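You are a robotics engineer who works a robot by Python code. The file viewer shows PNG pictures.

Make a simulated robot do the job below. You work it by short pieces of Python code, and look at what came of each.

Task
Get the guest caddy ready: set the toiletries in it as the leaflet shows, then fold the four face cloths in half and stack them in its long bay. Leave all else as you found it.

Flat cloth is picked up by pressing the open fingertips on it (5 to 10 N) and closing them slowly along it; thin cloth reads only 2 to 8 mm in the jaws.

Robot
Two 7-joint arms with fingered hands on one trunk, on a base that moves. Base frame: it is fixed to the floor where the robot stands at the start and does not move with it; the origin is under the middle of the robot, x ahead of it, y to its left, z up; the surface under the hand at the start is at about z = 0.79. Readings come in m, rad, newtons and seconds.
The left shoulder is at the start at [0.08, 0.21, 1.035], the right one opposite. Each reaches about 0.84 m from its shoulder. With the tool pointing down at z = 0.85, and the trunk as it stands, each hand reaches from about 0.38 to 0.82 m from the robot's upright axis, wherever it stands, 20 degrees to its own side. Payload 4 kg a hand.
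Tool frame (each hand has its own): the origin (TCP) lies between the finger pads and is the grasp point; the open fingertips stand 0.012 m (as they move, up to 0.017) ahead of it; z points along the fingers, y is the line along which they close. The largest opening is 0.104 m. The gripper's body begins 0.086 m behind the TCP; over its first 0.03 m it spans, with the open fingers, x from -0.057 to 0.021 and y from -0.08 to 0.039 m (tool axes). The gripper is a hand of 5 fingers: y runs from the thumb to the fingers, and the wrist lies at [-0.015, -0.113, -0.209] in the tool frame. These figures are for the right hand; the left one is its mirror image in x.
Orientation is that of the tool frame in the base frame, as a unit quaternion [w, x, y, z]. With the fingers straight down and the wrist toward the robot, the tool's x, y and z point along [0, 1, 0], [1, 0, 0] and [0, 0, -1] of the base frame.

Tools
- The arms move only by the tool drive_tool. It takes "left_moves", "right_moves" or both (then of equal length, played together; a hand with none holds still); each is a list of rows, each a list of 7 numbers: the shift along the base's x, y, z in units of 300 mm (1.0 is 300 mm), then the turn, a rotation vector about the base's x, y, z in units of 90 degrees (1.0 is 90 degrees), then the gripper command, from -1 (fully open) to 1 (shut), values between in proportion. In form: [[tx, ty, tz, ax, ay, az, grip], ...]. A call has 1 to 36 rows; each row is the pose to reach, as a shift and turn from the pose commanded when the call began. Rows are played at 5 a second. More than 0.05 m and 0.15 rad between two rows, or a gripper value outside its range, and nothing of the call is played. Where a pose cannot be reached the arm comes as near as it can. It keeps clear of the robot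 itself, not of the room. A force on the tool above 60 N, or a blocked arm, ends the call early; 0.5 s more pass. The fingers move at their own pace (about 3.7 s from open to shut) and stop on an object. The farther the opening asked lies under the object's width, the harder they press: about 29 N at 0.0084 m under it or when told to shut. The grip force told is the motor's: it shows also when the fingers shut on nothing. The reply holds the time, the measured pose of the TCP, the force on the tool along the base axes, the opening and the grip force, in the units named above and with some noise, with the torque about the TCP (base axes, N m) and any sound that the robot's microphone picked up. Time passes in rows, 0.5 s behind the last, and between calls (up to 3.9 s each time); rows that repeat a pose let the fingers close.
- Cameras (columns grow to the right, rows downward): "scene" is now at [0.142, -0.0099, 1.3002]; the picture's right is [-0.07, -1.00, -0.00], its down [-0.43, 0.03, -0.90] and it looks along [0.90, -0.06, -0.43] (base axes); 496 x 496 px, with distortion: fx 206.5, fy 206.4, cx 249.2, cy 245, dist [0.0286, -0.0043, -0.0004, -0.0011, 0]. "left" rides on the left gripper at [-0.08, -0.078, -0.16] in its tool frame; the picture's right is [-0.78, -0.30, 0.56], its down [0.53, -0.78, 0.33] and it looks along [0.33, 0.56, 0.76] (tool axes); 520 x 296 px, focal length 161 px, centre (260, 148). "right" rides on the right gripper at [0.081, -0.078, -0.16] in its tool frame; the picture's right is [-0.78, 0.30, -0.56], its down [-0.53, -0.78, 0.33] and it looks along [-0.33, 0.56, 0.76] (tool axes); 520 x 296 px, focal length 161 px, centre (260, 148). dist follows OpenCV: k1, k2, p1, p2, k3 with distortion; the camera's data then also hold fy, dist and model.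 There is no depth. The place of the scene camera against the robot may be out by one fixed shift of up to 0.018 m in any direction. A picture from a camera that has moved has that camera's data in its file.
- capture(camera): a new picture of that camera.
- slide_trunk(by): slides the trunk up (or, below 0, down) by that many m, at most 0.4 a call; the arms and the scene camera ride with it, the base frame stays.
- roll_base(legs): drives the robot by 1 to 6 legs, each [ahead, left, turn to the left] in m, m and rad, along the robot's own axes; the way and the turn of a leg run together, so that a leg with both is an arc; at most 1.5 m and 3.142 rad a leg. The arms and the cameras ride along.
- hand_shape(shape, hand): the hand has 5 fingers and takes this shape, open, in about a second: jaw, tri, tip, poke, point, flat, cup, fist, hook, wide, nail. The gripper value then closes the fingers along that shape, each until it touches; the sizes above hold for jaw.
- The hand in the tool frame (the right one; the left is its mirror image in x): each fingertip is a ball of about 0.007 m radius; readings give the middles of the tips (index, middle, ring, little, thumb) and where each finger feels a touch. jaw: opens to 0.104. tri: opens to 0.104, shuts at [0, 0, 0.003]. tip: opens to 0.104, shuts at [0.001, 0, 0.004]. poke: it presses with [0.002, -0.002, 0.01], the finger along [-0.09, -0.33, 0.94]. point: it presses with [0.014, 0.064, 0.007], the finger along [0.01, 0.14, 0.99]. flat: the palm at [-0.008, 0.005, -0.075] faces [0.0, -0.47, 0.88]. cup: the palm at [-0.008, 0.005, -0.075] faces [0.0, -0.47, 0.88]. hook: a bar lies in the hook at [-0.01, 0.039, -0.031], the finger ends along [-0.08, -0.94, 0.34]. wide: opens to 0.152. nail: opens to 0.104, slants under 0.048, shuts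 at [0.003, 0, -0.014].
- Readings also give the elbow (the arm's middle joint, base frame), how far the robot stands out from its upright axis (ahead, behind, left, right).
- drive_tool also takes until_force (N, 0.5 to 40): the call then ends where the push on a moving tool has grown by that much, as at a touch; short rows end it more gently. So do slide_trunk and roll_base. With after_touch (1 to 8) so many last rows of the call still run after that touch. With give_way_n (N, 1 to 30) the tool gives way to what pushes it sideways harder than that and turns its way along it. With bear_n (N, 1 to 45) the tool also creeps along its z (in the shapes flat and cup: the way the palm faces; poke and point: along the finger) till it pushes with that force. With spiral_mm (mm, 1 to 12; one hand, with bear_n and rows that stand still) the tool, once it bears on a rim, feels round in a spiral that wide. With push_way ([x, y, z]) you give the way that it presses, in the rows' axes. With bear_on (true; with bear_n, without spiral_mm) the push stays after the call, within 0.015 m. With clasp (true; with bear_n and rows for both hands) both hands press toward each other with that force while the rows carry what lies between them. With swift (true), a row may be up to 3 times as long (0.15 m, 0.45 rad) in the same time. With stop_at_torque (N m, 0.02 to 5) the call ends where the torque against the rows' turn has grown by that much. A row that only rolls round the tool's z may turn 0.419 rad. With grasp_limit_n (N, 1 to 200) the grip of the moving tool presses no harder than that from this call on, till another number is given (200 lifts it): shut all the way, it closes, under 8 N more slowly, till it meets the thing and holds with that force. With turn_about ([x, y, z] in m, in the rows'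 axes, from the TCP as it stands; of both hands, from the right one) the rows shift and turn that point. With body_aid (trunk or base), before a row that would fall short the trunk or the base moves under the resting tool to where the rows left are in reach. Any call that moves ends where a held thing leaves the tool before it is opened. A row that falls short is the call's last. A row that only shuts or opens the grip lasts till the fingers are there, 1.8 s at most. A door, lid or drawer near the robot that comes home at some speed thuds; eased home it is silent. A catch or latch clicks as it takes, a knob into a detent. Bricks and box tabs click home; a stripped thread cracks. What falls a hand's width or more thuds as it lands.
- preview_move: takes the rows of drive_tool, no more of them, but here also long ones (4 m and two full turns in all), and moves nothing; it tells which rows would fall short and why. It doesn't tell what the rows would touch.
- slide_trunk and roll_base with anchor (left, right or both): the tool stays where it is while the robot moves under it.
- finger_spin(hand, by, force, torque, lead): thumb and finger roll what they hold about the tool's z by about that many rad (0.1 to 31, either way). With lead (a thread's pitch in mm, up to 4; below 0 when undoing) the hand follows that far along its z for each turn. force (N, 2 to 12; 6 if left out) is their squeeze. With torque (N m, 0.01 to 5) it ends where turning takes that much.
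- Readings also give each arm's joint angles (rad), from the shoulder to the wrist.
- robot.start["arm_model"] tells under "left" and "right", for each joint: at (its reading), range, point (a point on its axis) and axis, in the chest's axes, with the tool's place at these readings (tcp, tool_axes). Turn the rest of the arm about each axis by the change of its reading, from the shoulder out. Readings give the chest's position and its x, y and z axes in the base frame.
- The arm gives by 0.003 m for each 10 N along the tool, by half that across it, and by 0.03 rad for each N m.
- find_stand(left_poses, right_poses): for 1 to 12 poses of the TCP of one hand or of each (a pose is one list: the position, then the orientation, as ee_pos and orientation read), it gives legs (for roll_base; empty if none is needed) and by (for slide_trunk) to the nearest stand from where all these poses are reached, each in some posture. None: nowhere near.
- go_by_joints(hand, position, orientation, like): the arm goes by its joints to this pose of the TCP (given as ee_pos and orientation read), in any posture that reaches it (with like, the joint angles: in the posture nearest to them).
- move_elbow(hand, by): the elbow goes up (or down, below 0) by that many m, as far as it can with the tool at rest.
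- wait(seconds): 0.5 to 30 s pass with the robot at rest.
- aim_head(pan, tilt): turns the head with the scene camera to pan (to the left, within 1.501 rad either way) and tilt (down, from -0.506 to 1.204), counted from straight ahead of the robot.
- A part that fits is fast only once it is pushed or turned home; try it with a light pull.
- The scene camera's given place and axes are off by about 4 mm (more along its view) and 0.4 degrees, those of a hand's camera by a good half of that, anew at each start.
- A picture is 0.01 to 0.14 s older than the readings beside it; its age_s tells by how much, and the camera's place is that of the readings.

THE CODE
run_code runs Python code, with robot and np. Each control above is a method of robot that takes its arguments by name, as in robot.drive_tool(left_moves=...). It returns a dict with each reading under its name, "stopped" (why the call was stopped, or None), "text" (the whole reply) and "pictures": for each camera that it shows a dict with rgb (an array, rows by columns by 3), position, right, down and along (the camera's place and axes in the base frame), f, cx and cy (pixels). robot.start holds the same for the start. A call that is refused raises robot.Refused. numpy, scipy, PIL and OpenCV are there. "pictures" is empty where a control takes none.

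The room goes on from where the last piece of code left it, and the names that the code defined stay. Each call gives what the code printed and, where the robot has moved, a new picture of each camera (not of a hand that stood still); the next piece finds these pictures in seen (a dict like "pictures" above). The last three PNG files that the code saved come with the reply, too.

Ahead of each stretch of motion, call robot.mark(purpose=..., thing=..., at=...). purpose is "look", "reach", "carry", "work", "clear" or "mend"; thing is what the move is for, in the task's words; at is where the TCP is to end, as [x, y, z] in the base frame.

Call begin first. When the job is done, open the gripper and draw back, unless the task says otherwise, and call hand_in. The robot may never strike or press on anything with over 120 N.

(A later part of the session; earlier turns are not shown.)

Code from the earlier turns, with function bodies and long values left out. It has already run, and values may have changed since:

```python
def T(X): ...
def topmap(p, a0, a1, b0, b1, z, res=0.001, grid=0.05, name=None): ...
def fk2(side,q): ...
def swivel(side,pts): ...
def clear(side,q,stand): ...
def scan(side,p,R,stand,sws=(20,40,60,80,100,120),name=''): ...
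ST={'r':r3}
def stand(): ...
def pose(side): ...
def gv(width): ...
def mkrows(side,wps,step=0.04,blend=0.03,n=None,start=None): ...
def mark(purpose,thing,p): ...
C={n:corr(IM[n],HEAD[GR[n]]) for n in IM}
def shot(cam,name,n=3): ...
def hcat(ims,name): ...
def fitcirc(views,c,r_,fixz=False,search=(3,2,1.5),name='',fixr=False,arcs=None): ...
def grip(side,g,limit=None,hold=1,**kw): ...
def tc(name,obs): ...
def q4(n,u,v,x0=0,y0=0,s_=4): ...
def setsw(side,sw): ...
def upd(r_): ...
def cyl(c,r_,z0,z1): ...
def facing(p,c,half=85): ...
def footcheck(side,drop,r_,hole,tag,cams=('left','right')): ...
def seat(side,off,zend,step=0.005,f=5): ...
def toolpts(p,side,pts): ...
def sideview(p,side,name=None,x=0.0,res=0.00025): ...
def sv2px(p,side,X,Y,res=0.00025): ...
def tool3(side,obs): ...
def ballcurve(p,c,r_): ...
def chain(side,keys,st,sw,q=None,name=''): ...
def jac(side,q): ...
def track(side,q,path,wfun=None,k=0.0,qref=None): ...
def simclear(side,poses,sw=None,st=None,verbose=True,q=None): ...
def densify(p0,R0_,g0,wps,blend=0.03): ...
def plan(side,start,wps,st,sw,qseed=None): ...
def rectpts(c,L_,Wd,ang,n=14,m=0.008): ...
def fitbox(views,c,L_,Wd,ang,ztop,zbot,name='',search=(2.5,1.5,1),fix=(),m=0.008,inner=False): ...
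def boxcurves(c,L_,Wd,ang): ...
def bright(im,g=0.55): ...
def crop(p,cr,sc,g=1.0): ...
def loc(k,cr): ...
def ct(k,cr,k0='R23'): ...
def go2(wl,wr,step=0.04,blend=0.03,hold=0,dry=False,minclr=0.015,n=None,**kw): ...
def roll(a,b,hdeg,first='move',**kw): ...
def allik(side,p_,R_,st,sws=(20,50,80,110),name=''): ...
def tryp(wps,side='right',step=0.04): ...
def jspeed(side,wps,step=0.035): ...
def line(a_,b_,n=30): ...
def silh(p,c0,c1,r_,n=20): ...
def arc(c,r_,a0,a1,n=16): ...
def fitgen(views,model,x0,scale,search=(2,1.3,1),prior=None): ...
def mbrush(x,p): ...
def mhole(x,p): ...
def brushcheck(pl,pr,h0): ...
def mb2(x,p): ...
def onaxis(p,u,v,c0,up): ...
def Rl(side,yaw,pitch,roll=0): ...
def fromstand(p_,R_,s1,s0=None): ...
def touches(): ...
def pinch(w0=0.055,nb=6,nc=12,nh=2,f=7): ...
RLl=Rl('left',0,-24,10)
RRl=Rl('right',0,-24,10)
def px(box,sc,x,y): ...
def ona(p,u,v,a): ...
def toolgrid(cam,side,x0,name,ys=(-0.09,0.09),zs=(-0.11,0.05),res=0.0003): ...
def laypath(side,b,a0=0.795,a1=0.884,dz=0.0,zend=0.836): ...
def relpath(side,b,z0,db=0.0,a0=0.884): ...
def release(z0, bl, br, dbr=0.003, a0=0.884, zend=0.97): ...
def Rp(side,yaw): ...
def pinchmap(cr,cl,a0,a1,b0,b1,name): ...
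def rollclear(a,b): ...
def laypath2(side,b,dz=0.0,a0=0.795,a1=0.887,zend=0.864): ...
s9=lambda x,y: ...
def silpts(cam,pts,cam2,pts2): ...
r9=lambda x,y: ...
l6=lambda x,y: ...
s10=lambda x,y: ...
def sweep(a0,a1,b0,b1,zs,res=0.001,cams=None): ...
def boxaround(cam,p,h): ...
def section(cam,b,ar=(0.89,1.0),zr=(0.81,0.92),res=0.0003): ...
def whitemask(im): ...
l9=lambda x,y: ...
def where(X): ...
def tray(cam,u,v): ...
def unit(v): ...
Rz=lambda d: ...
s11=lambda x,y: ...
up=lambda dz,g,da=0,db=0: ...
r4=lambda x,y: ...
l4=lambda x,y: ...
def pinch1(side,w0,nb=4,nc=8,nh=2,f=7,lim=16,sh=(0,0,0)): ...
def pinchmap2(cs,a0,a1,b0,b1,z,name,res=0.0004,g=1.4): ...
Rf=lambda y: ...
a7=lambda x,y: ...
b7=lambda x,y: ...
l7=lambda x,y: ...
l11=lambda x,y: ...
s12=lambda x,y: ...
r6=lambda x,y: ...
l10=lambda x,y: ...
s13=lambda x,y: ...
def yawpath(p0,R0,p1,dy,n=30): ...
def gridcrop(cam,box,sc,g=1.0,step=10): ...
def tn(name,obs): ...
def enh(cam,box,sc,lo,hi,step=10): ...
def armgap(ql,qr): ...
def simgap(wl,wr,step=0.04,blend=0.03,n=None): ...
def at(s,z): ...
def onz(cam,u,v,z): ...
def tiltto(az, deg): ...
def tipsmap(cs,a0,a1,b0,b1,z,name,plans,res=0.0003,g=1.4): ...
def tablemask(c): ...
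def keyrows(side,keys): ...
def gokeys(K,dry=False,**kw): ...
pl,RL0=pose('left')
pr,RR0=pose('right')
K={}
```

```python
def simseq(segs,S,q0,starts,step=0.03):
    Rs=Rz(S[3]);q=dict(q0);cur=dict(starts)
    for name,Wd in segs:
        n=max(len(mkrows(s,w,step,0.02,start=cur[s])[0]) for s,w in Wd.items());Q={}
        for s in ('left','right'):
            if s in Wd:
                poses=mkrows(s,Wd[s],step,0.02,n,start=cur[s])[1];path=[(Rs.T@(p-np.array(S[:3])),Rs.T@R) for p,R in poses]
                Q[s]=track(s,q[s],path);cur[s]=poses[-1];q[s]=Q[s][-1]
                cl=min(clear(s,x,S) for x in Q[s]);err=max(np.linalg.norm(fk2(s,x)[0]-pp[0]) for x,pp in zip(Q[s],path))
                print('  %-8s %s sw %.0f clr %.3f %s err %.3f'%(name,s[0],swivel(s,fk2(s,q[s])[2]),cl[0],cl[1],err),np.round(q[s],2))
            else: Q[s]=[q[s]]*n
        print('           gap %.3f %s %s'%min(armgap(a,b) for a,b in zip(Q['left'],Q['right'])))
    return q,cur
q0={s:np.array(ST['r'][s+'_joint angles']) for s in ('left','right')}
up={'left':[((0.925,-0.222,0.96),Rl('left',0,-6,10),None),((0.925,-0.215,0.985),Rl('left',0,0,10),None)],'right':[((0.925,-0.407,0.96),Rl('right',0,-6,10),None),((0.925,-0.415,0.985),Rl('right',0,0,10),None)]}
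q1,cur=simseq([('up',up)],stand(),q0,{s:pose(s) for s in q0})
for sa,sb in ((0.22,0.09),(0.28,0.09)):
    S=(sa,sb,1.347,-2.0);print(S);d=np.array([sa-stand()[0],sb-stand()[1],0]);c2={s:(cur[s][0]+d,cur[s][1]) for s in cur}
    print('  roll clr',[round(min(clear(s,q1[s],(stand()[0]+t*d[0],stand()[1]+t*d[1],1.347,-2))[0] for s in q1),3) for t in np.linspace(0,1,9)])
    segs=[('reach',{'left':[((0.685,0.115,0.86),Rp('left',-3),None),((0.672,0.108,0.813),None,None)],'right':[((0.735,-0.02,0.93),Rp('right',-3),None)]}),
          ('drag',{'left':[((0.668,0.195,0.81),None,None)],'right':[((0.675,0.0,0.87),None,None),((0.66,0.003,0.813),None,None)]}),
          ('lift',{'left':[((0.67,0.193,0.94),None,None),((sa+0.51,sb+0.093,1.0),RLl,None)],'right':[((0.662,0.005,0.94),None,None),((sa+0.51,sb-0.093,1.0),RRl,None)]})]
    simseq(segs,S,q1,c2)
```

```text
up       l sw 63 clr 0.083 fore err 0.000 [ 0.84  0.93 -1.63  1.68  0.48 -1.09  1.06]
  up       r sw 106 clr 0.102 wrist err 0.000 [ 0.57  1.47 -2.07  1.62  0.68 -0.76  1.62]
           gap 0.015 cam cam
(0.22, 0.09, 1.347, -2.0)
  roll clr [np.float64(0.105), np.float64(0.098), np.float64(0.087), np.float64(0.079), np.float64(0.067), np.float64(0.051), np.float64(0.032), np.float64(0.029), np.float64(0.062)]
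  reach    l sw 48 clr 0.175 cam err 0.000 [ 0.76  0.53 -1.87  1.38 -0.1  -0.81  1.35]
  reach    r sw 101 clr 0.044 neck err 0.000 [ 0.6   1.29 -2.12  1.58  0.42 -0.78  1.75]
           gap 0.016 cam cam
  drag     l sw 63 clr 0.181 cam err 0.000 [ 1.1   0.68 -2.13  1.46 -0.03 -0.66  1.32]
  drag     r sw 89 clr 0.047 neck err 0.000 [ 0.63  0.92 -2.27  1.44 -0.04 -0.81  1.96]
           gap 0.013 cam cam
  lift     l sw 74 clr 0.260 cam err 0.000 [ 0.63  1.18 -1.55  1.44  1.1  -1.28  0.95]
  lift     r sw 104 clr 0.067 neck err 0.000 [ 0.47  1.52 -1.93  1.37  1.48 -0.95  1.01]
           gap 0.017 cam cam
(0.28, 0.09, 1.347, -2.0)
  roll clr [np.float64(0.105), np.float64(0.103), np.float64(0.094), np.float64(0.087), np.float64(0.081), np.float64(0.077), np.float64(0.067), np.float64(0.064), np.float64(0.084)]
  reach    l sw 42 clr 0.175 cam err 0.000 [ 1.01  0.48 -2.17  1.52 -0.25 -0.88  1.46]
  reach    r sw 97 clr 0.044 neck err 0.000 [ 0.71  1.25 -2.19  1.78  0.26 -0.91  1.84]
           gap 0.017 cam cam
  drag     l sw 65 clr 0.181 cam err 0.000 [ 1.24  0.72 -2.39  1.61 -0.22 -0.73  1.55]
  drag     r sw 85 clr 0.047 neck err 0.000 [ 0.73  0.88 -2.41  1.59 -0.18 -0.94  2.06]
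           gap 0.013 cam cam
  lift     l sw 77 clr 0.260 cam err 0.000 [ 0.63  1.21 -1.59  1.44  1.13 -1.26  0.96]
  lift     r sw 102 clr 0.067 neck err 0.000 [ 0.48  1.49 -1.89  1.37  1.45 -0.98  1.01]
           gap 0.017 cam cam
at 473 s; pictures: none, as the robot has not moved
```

```python
g0=gv(0.05)
up={'left':[((0.922,-0.222,0.955),Rl('left',0,-6,10),gv(0.046)),((0.925,-0.212,0.985),Rl('left',0,0,10),g0)],'right':[((0.922,-0.407,0.955),Rl('right',0,-6,10),gv(0.046)),((0.925,-0.415,0.985),Rl('right',0,0,10),g0)]}
mark('clear','white face cloth',(0.925,-0.415,0.985))
go2(up['left'],up['right'],step=0.03,blend=0.02)
shot('right','r20',3);shot('left','l20',3);shot('scene','s20',3)
c=rollclear(0.285,0.09)
if c>0.04:
    mark('reach','grey face cloth',(0.81,0.194,0.985))
    roll(0.285,0.09,-1.5)
shot('scene','s21',8);shot('right','r21',4);shot('left','l21',4)
hcat([bright(topmap(C[c],0.50,0.84,-0.16,0.18,0.793,res=0.0006,grid=0.02),0.9) for c in ('s21','r21','l21')],'m.png')
hcat([gridcrop('r20',(40,80,340,296),3,1.0,20),gridcrop('l20',(220,80,520,296),3,1.3,20)],'r.png')
```

```text
sim left sw end 63 min clr 0.082 fore (row 0/5), end clr 0.107, err 0.000 q end [ 0.85  0.93 -1.63  1.69  0.49 -1.08  1.05]
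  sim right sw end 106 min clr 0.101 wrist (row 0/5), end clr 0.112, err 0.000 q end [ 0.57  1.46 -2.07  1.62  0.68 -0.76  1.61]
t 474.2 stand [ 0.398 -0.316  1.347 -2.011] stopped None
  left [ 0.9251 -0.2115  0.9836] ypr [  0.4   0.2 -10.1] w 0.0489 ff 0.0 F [-0.8  0.4 -2.1] sw 62 clr 0.106 fore q [ 0.86  0.93 -1.63  1.7   0.47 -1.08  1.06]
  right [ 0.9251 -0.4155  0.9849] ypr [ 0.1 -0.2 10. ] w 0.0484 ff 0.0 F [-0.1 -2.  -2.8] sw 106 clr 0.114 wrist q [ 0.57  1.47 -2.06  1.63  0.68 -0.77  1.61]
['106f', '107w', '101w', '95w', '90w', '85w', '82w', '76n', '68n', '71n', '88n']
t 477.0 stand [ 0.288  0.088  1.347 -2.14 ] stopped None
  left [0.8152 0.191  0.9841] ypr [  0.2   0.2 -10.1] w 0.0489 ff 0.1 F [-0.9 -0.1  0.3] sw 62 clr 0.270 cam q [ 0.86  0.93 -1.63  1.7   0.48 -1.08  1.06]
  right [ 0.8147 -0.0126  0.9842] ypr [ 0.  -0.3 10.1] w 0.0484 ff 0.0 F [-1.1 -1.1 -1.1] sw 106 clr 0.086 neck q [ 0.57  1.47 -2.06  1.63  0.68 -0.77  1.61]
at 477 s; pictures: scene, right, left, m.png, r.png
```

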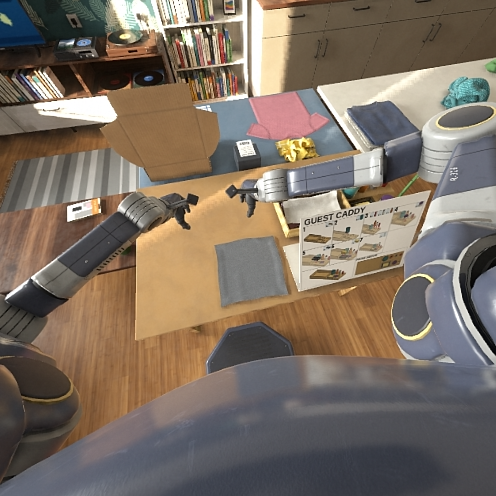

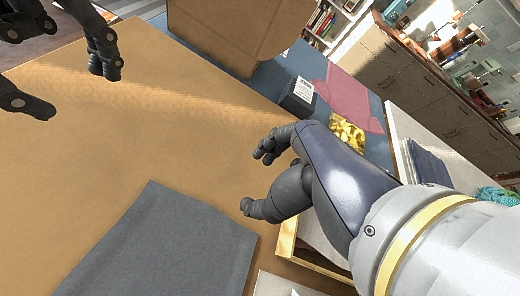

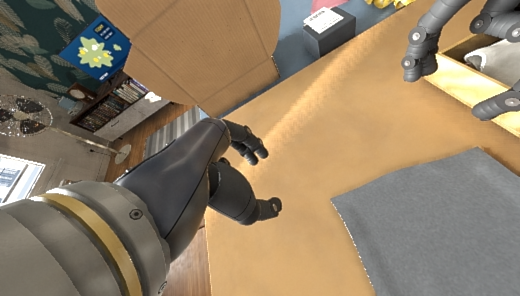

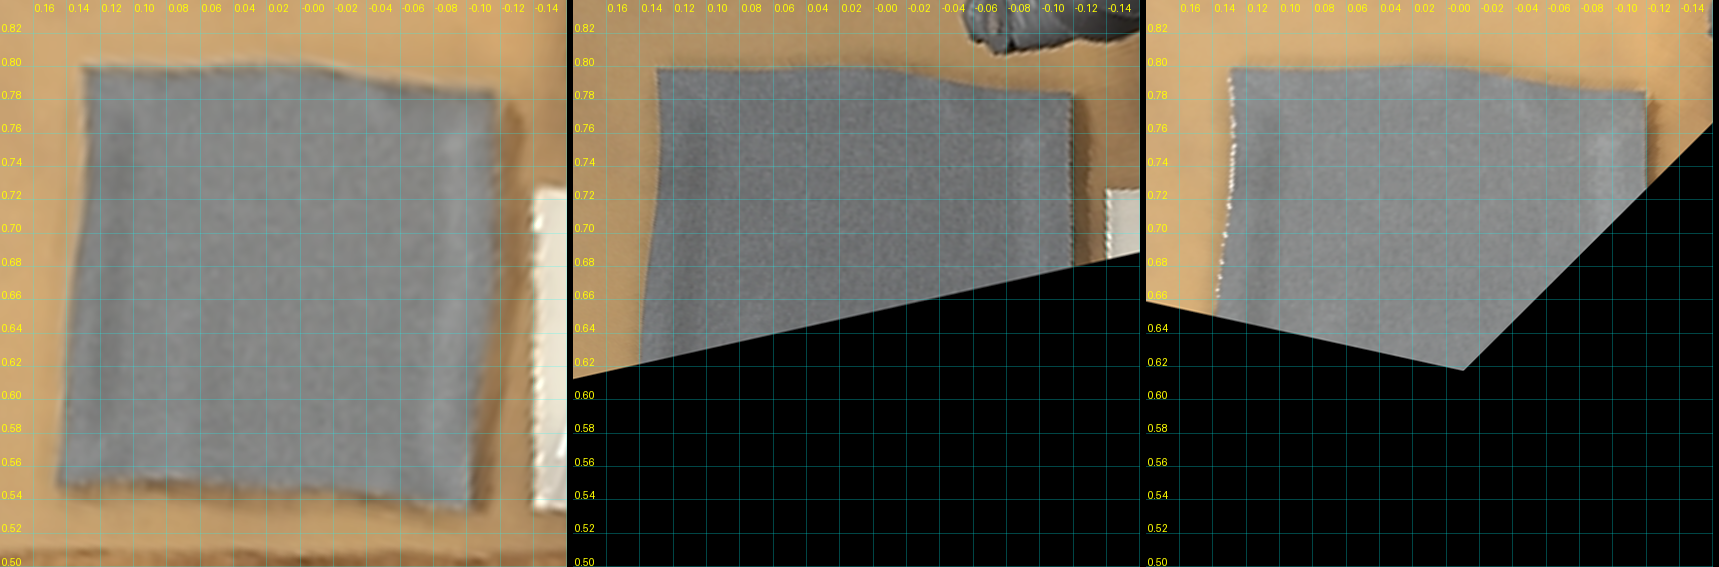

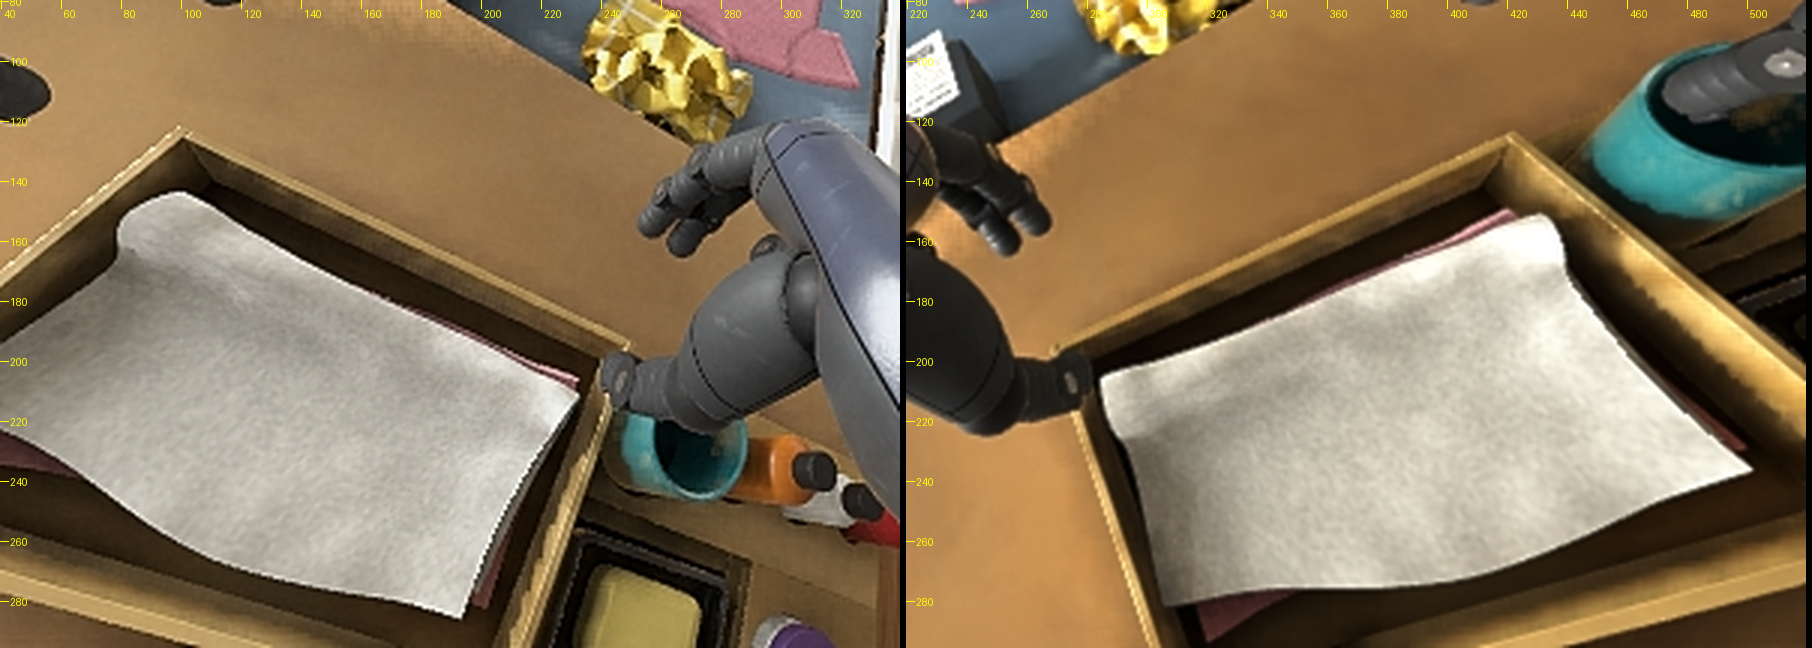

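```python
PL=np.array([0.672,0.108,0.813])
wl=[((0.70,0.135,0.885),Rp('left',-3),None),((0.674,0.109,0.84),None,None),(PL,None,None)]
wr=[((0.765,-0.008,0.955),Rp('right',-3),None)]
simgap(wl,wr,step=0.036,blend=0.02)
gridcrop('l21',(430,20,520,130),9,0.8).save('l.png')
mark('reach','grey face cloth',PL)
go2(wl,wr,step=0.036,blend=0.02)
shot('scene','s22',3);shot('right','r22',3);shot('left','l22',3)
pinchmap2(['r22','l22'],0.52,0.83,-0.15,0.18,0.793,'m.png',res=0.0005,g=0.8)
```

```text
arm gap min 0.026 cam-cam at row 1/9; end 0.092 cam-thumb
  sim left sw end 40 min clr 0.175 cam (row 8/9), end clr 0.175, err 0.000 q end [ 1.08  0.47 -2.22  1.54 -0.27 -0.88  1.45]
  sim right sw end 99 min clr 0.059 neck (row 8/9), end clr 0.059, err 0.000 q end [ 0.62  1.32 -2.12  1.76  0.39 -0.92  1.81]
t 479.7 stand [ 0.286  0.09   1.348 -2.132] stopped None
  left [0.6716 0.1101 0.8136] ypr [ -2.9   1.3 -10.1] w 0.0489 ff 0.1 F [-3.1 -0.7  0.9] sw 41 clr 0.178 cam q [ 1.08  0.47 -2.22  1.55 -0.27 -0.88  1.44]
  right [ 0.7644 -0.0053  0.9557] ypr [-2.8  1.3  9.8] w 0.0484 ff 0.1 F [-0.1 -0.2 -1.9] sw 99 clr 0.064 neck q [ 0.62  1.32 -2.11  1.76  0.4  -0.92  1.8 ]
at 480 s; pictures: scene, right, left, l.png, m.png
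```

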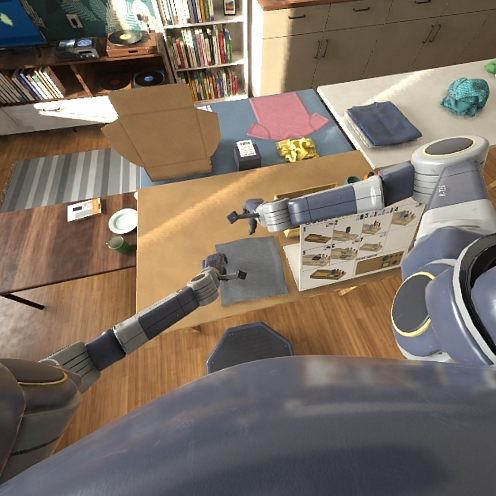

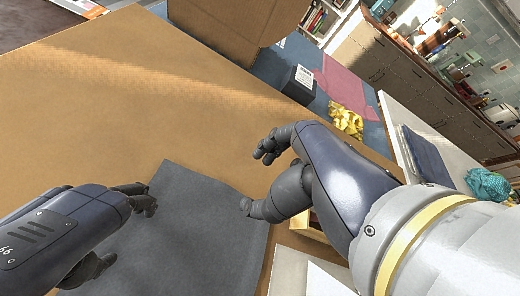

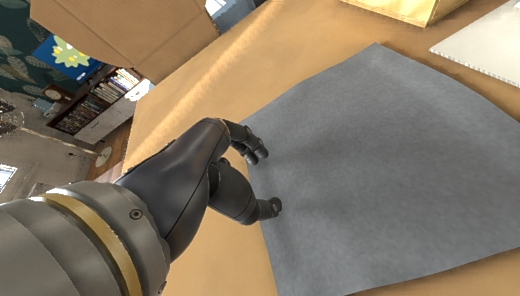

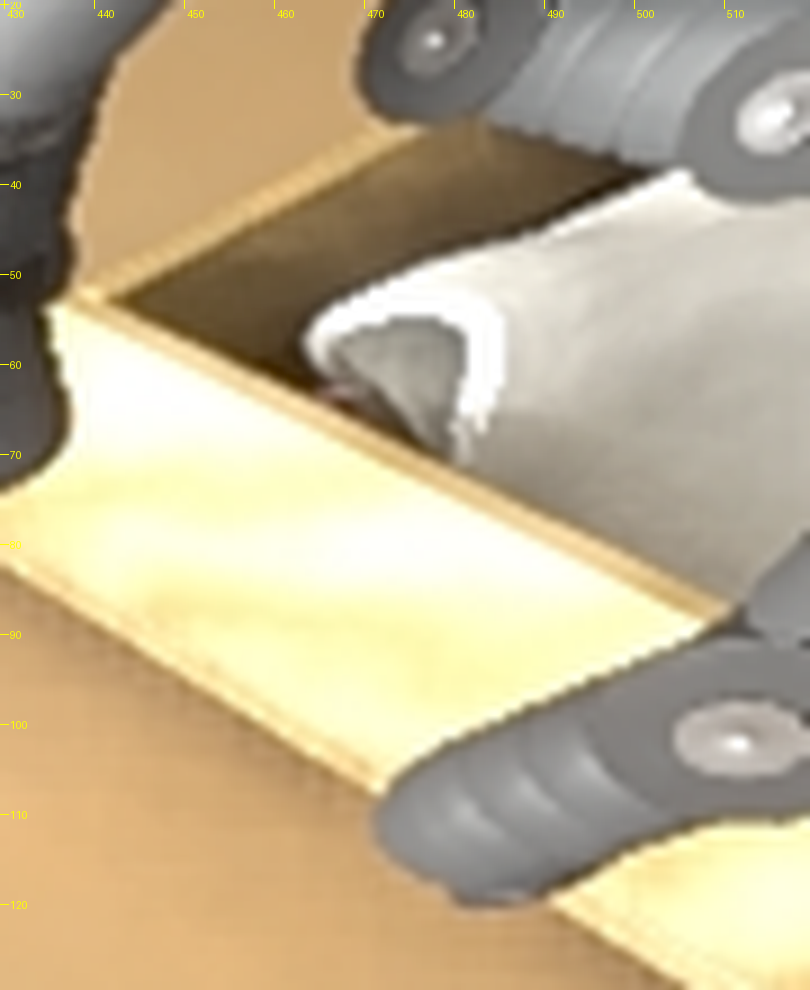

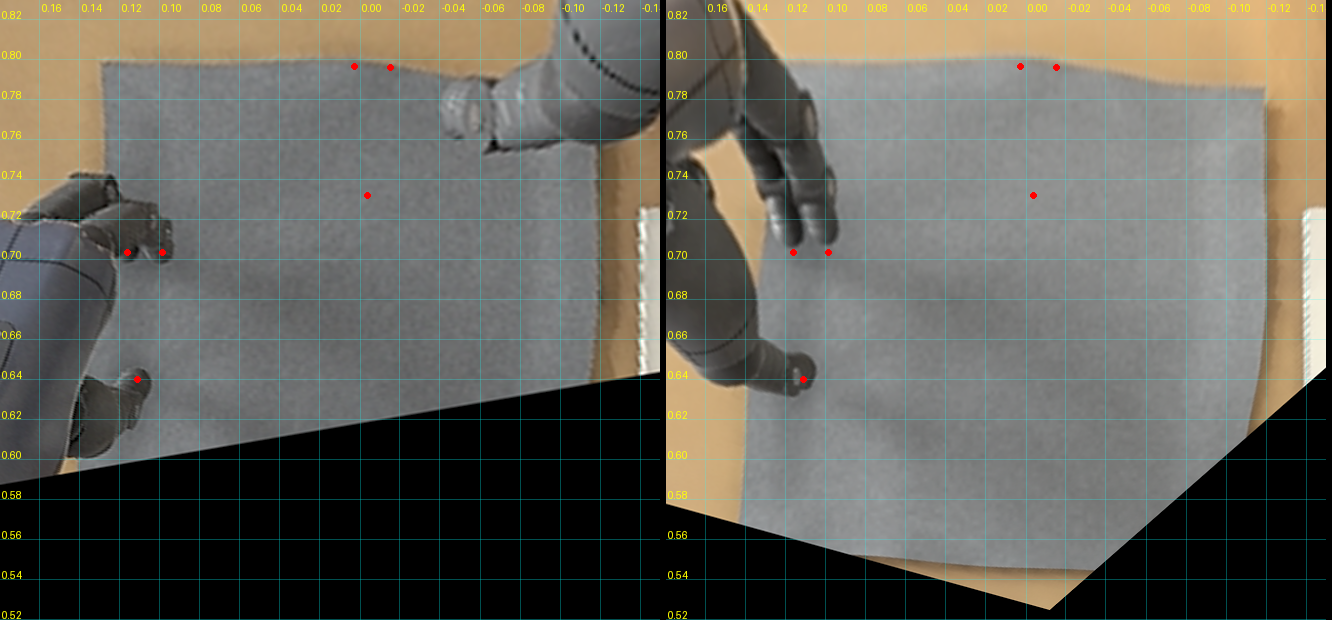

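```python
mark('reach','grey face cloth',(0.673,0.109,0.803))
pinch1('left',0.05,nb=5,nc=10,nh=2,f=6.5,lim=16,sh=(0,-0.001,0))
pl,RL0=pose('left')
wl=[((0.673,0.112,0.811),None,None),((0.678,0.197,0.812),None,None)]
wr=[((0.72,-0.002,0.91),None,None),((0.668,0.003,0.85),None,None)]
simgap(wl,wr,step=0.02,blend=0.01)
shot('left','l23',2);gridcrop('l23',(200,0,520,296),3,0.8,20).save('l.png')
```

```text
t 486.6 stand [ 0.286  0.09   1.348 -2.132] stopped None
  left [0.6743 0.1061 0.8035] ypr [ -2.9   1.9 -10.2] w 0.0122 ff 15.5 F [2.8 2.1 6.7] sw 39 clr 0.173 cam q [ 1.07  0.44 -2.2   1.5  -0.31 -0.85  1.46]
[[-0.0075, 0.0127, 0.0019], [0.0096, 0.0117, 0.0023], [0.0262, -0.0051, -0.0651], [0.037, -0.006, -0.07], [-0.002, -0.0038, -0.0003]]
  arm gap min 0.031 cam-cam at row 6/9; end 0.033 cam-cam
at 487 s; pictures: scene, left, l.png
```

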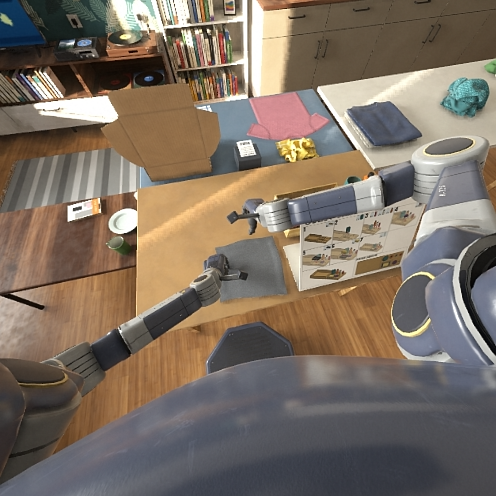

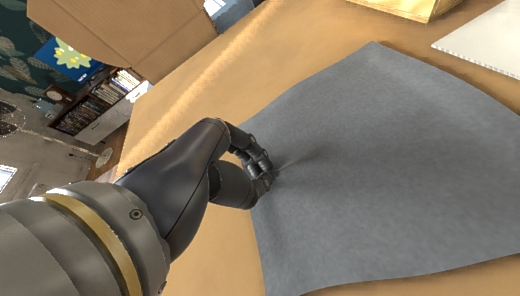

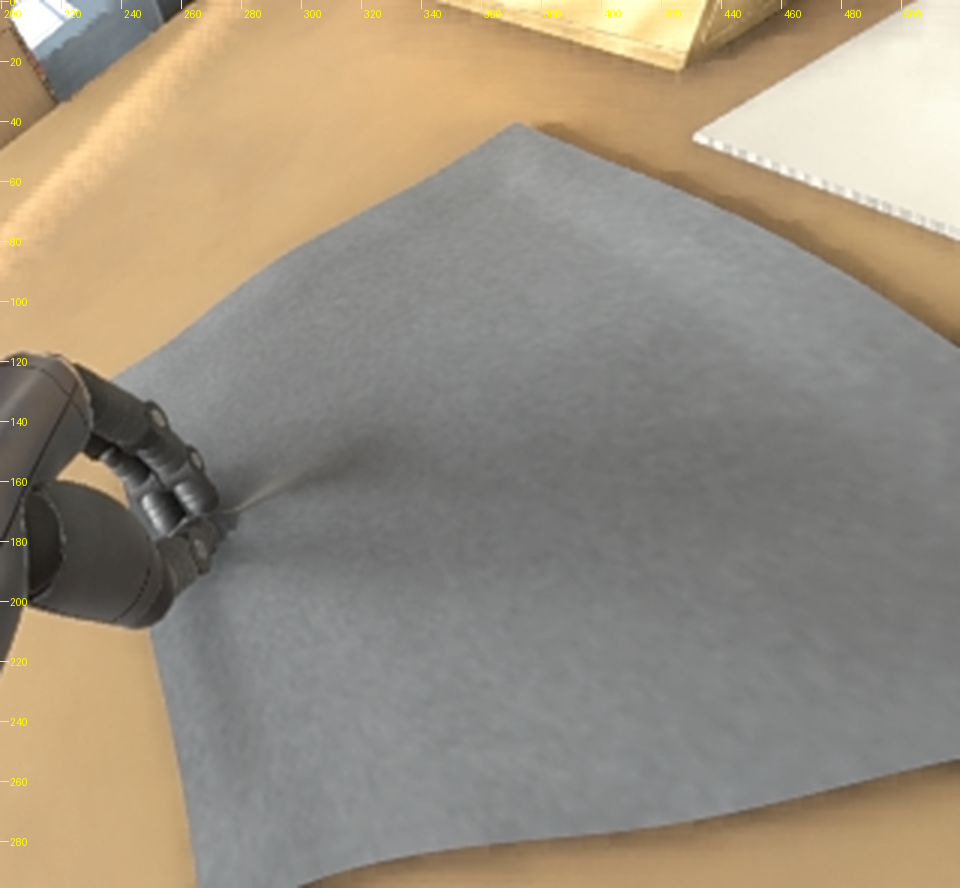

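```python
shot('scene','s23',6);shot('right','r23',4);shot('left','l23',4)
pinchmap2(['s23','r23','l23'],0.52,0.83,-0.15,0.18,0.793,'m.png',res=0.0005,g=0.8)
enh('l23',(235,130,335,210),10,40,160).save('l.png')
```

```text
at 487 s; pictures: m.png, l.png
```

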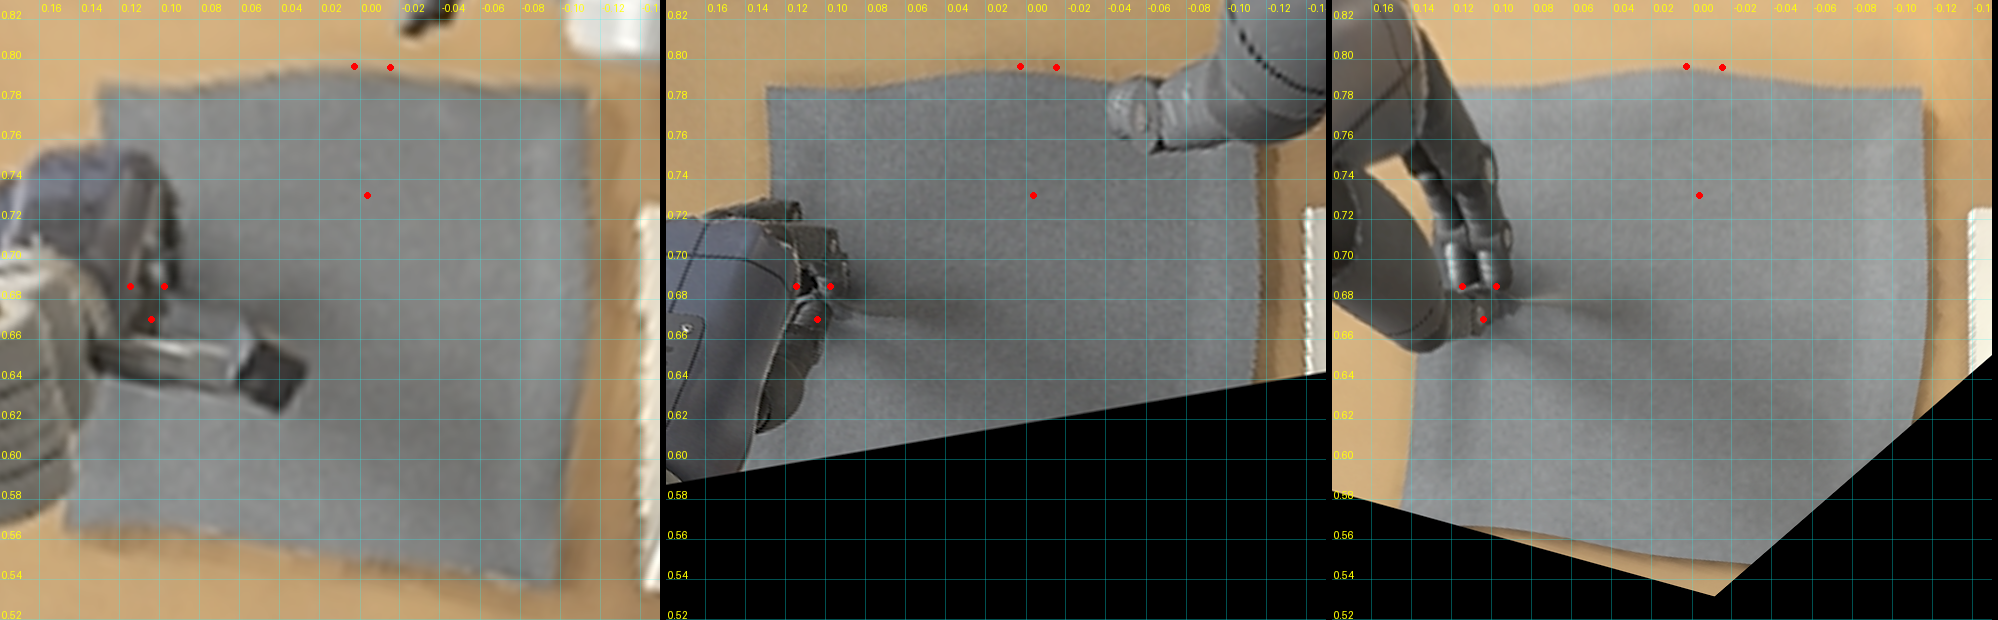

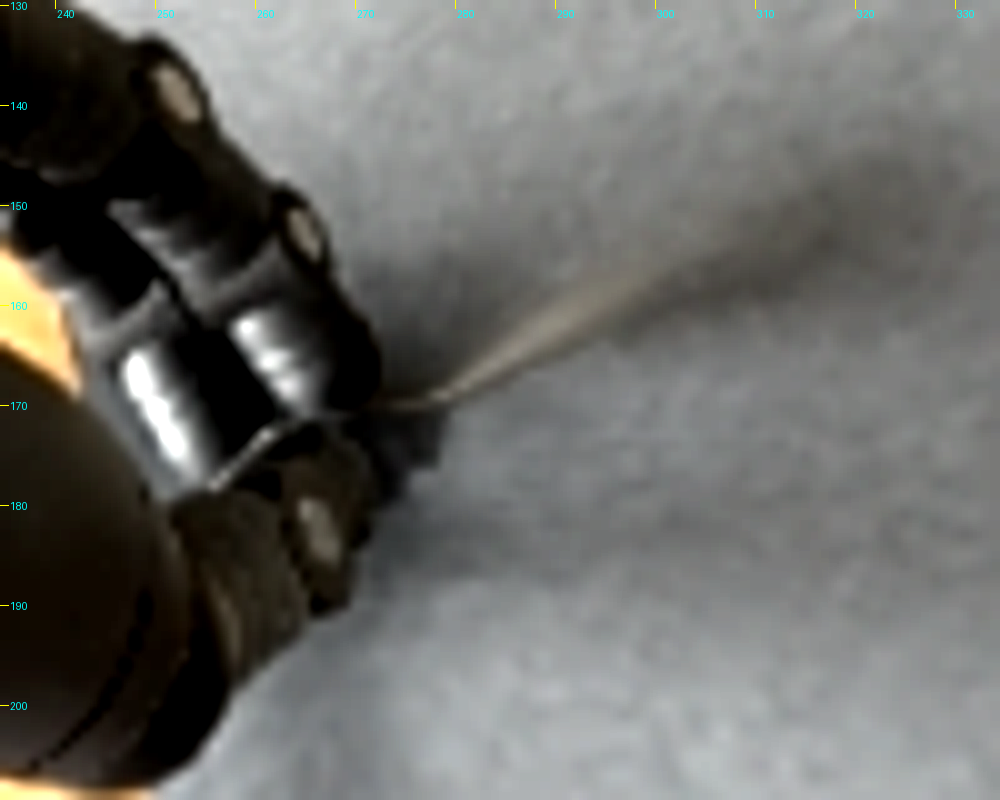

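```python
wl=[((0.674,0.112,0.811),None,None),((0.679,0.195,0.812),None,None)]
wr=[((0.72,-0.002,0.91),None,None),((0.668,0.002,0.845),None,None)]
mark('work','grey face cloth (draw clear of the leaflet)',(0.679,0.195,0.812))
go2(wl,wr,step=0.02,blend=0.01,hold=1)
shot('scene','s24',6);shot('right','r24',4);shot('left','l24',4)
pinchmap2(['s24','r24','l24'],0.52,0.83,-0.07,0.26,0.793,'m.png',res=0.0005,g=0.8)
```

```text
sim left sw end 64 min clr 0.175 cam (row 0/9), end clr 0.259, err 0.000 q end [ 1.26  0.7  -2.38  1.6  -0.22 -0.71  1.52]
  sim right sw end 87 min clr 0.059 neck (row 1/9), end clr 0.066, err 0.000 q end [ 0.72  0.97 -2.39  1.7  -0.1  -0.99  2.03]
t 488.9 stand [ 0.286  0.091  1.347 -2.132] stopped None
  left [0.6769 0.1953 0.8083] ypr [ -2.9   1.5 -10.2] w 0.0104 ff 16.1 F [-1.4 -1.3  0.3] sw 64 clr 0.260 cam q [ 1.26  0.7  -2.38  1.6  -0.22 -0.71  1.52]
  right [0.6682 0.0017 0.8448] ypr [-2.8  1.4  9.9] w 0.0484 ff 0.0 F [ 1.1 -0.7  0.4] sw 87 clr 0.068 neck q [ 0.71  0.97 -2.39  1.7  -0.1  -1.    2.04]
at 489 s; pictures: scene, right, left, m.png
```

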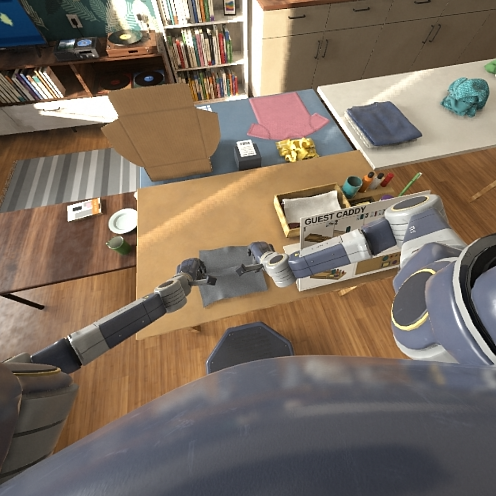

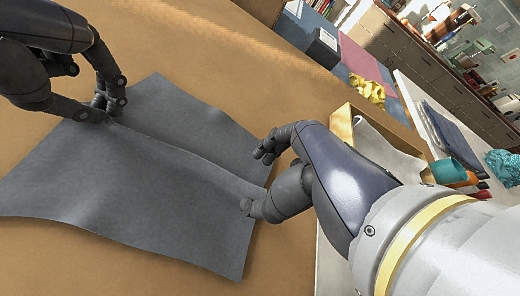

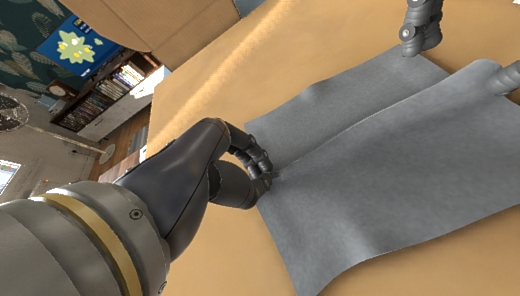

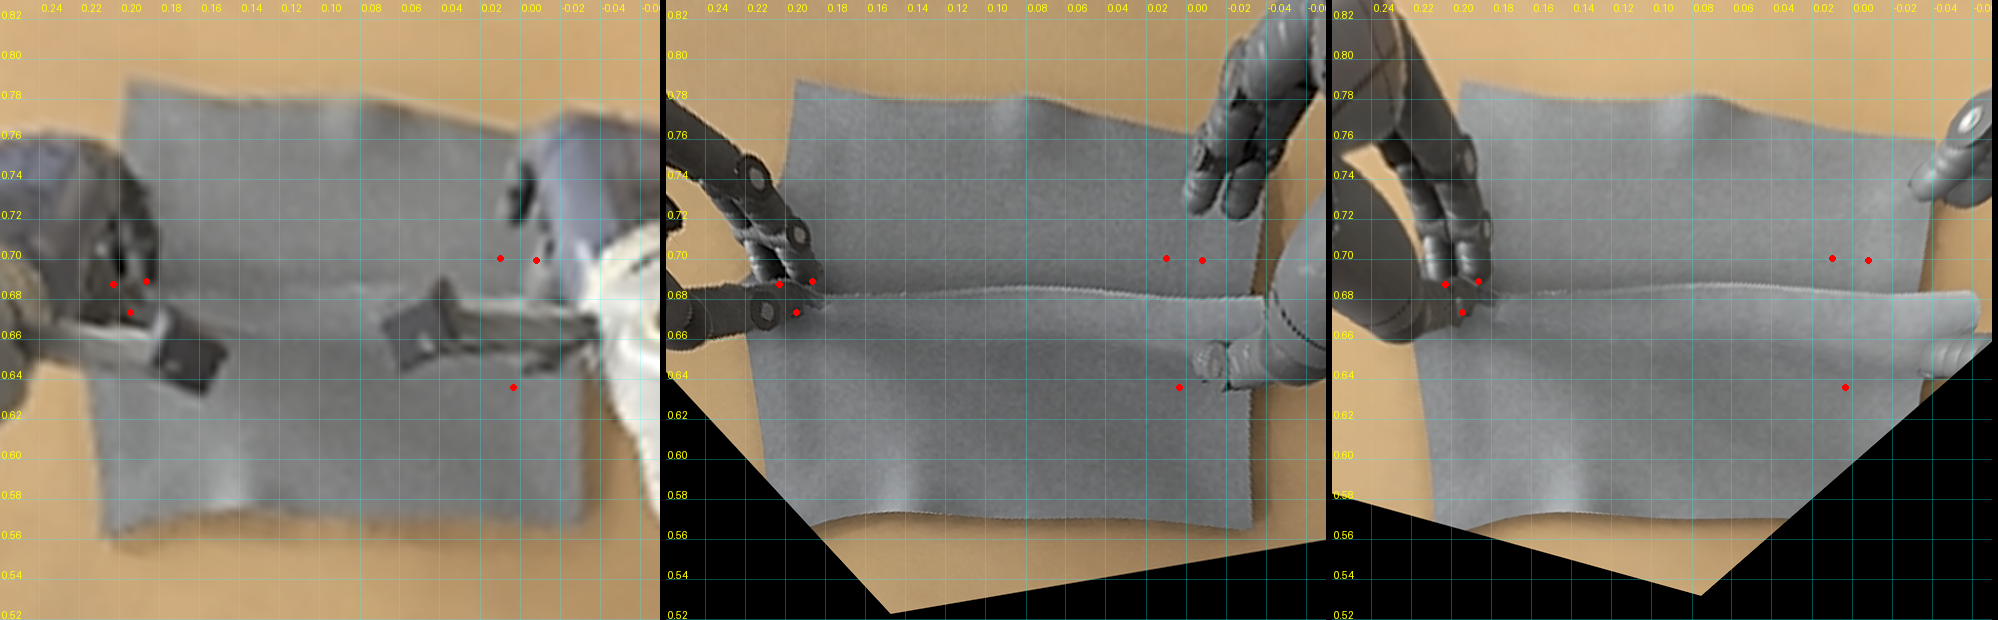

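```python
enh('l24',(400,30,520,130),9,40,200).save('l.png')
enh('r24',(200,140,300,290),7,20,160).save('r.png')
def onb(cam,u,v,b):
    o,d=tray(C[cam],u,v);return o+d*(b-o[1])/d[1]
for uv in [(421,55),(435,64),(450,73),(462,68),(475,61),(486,59),(495,61),(501,67)]: print(uv,np.round(onb('l24',*uv,-0.036),4))
print(np.round(onz('r24',239,283,0.793),4),np.round(onz('l24',397,43,0.793),4),T(C['r24']['position']))
```

```text
(421, 55) [ 0.723  -0.036   0.7961]
(435, 64) [ 0.7046 -0.036   0.7931]
(450, 73) [ 0.6869 -0.036   0.7908]
(462, 68) [ 0.6802 -0.036   0.8008]
(475, 61) [ 0.6747 -0.036   0.8114]
(486, 59) [ 0.6689 -0.036   0.8163]
(495, 61) [ 0.6628 -0.036   0.8173]
(501, 67) [ 0.6567 -0.036   0.8144]
[ 0.5648 -0.032   0.793 ] [ 0.7621 -0.0409  0.793 ] [0.588  0.0572 1.015 ]
at 489 s; pictures: l.png, r.png
```

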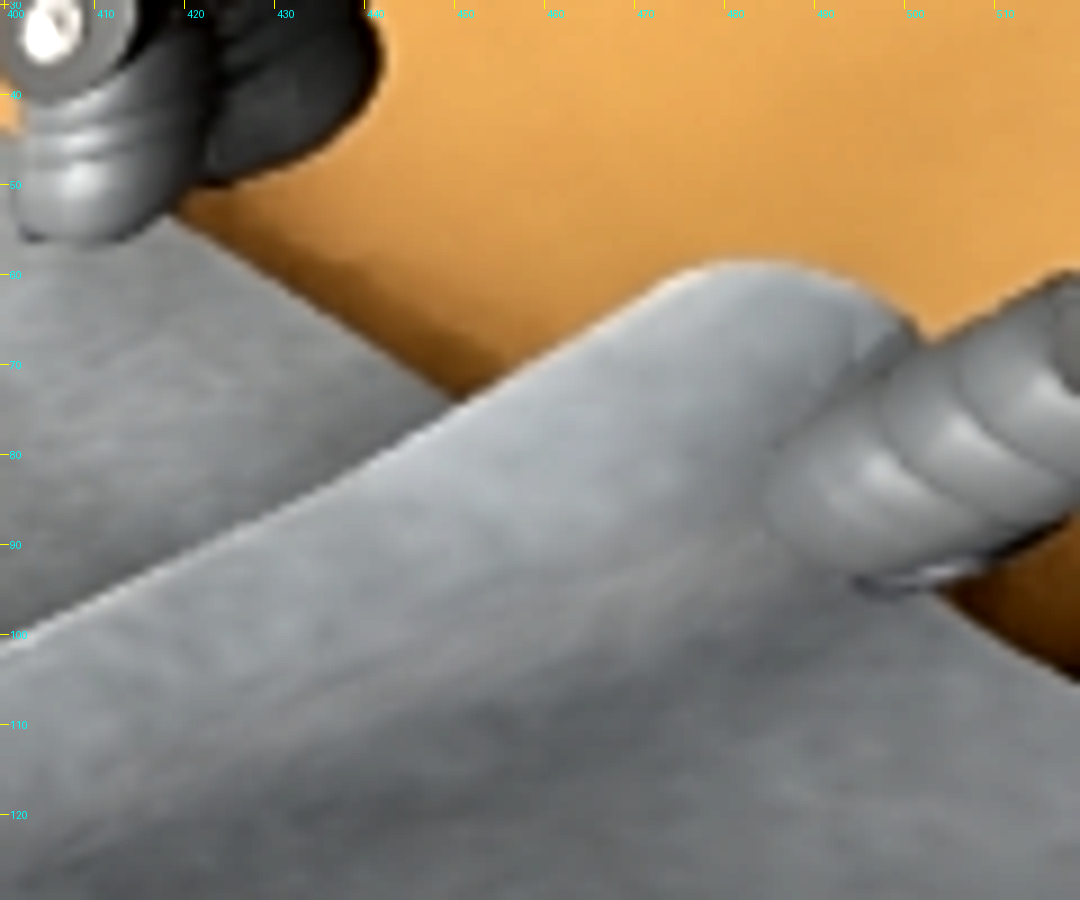

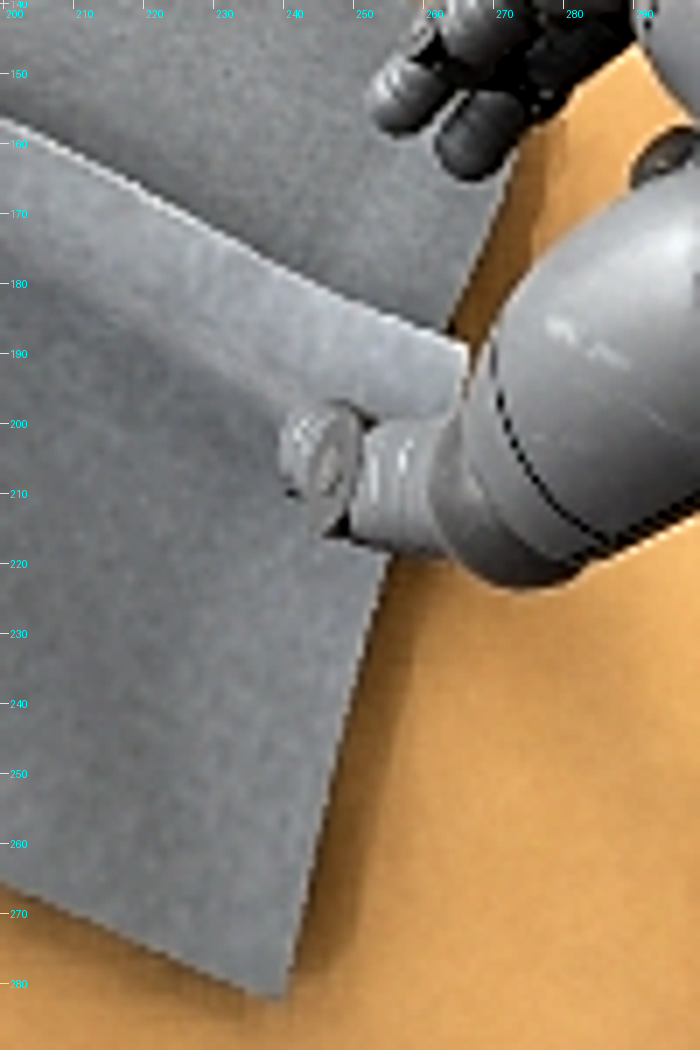

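```python
PR=np.array([0.6615,-0.003,0.813])
mark('reach','grey face cloth',PR)
K={'right':[(2,(0.663,-0.002,0.828),None,gv(0.046)),(4,PR,None,gv(0.04)),(12,PR,None,1.0),(14,PR,None,1.0)]}
gokeys(K,grasp_limit_n=16)
print(ST['r']['right_fingertips'])
shot('scene','s25',4);shot('right','r25',4);shot('left','l25',4)
pinchmap2(['r25','l25'],0.52,0.83,-0.07,0.26,0.793,'m.png',res=0.0005,g=0.8)
```

```text
sim right sw end 88 min clr 0.061 neck (row 3/14), end clr 0.061, err 0.000 q end [ 0.73  0.91 -2.44  1.6  -0.18 -0.94  2.09]
t 493.6 stand [ 0.286  0.091  1.348 -2.132] stopped None
  right [ 0.6609 -0.0032  0.813 ] ypr [-2.8  1.3  9.8] w 0.0099 ff 15.9 F [ 0.9 -0.6 -1.4] sw 87 clr 0.063 neck q [ 0.72  0.91 -2.44  1.61 -0.18 -0.95  2.09]
[[0.0092, 0.011, 0.0025], [-0.0077, 0.0118, 0.0035], [-0.0253, -0.0045, -0.0651], [-0.0363, -0.0058, -0.0705], [0.0008, -0.0057, 0.0008]]
at 494 s; pictures: scene, right, m.png
```

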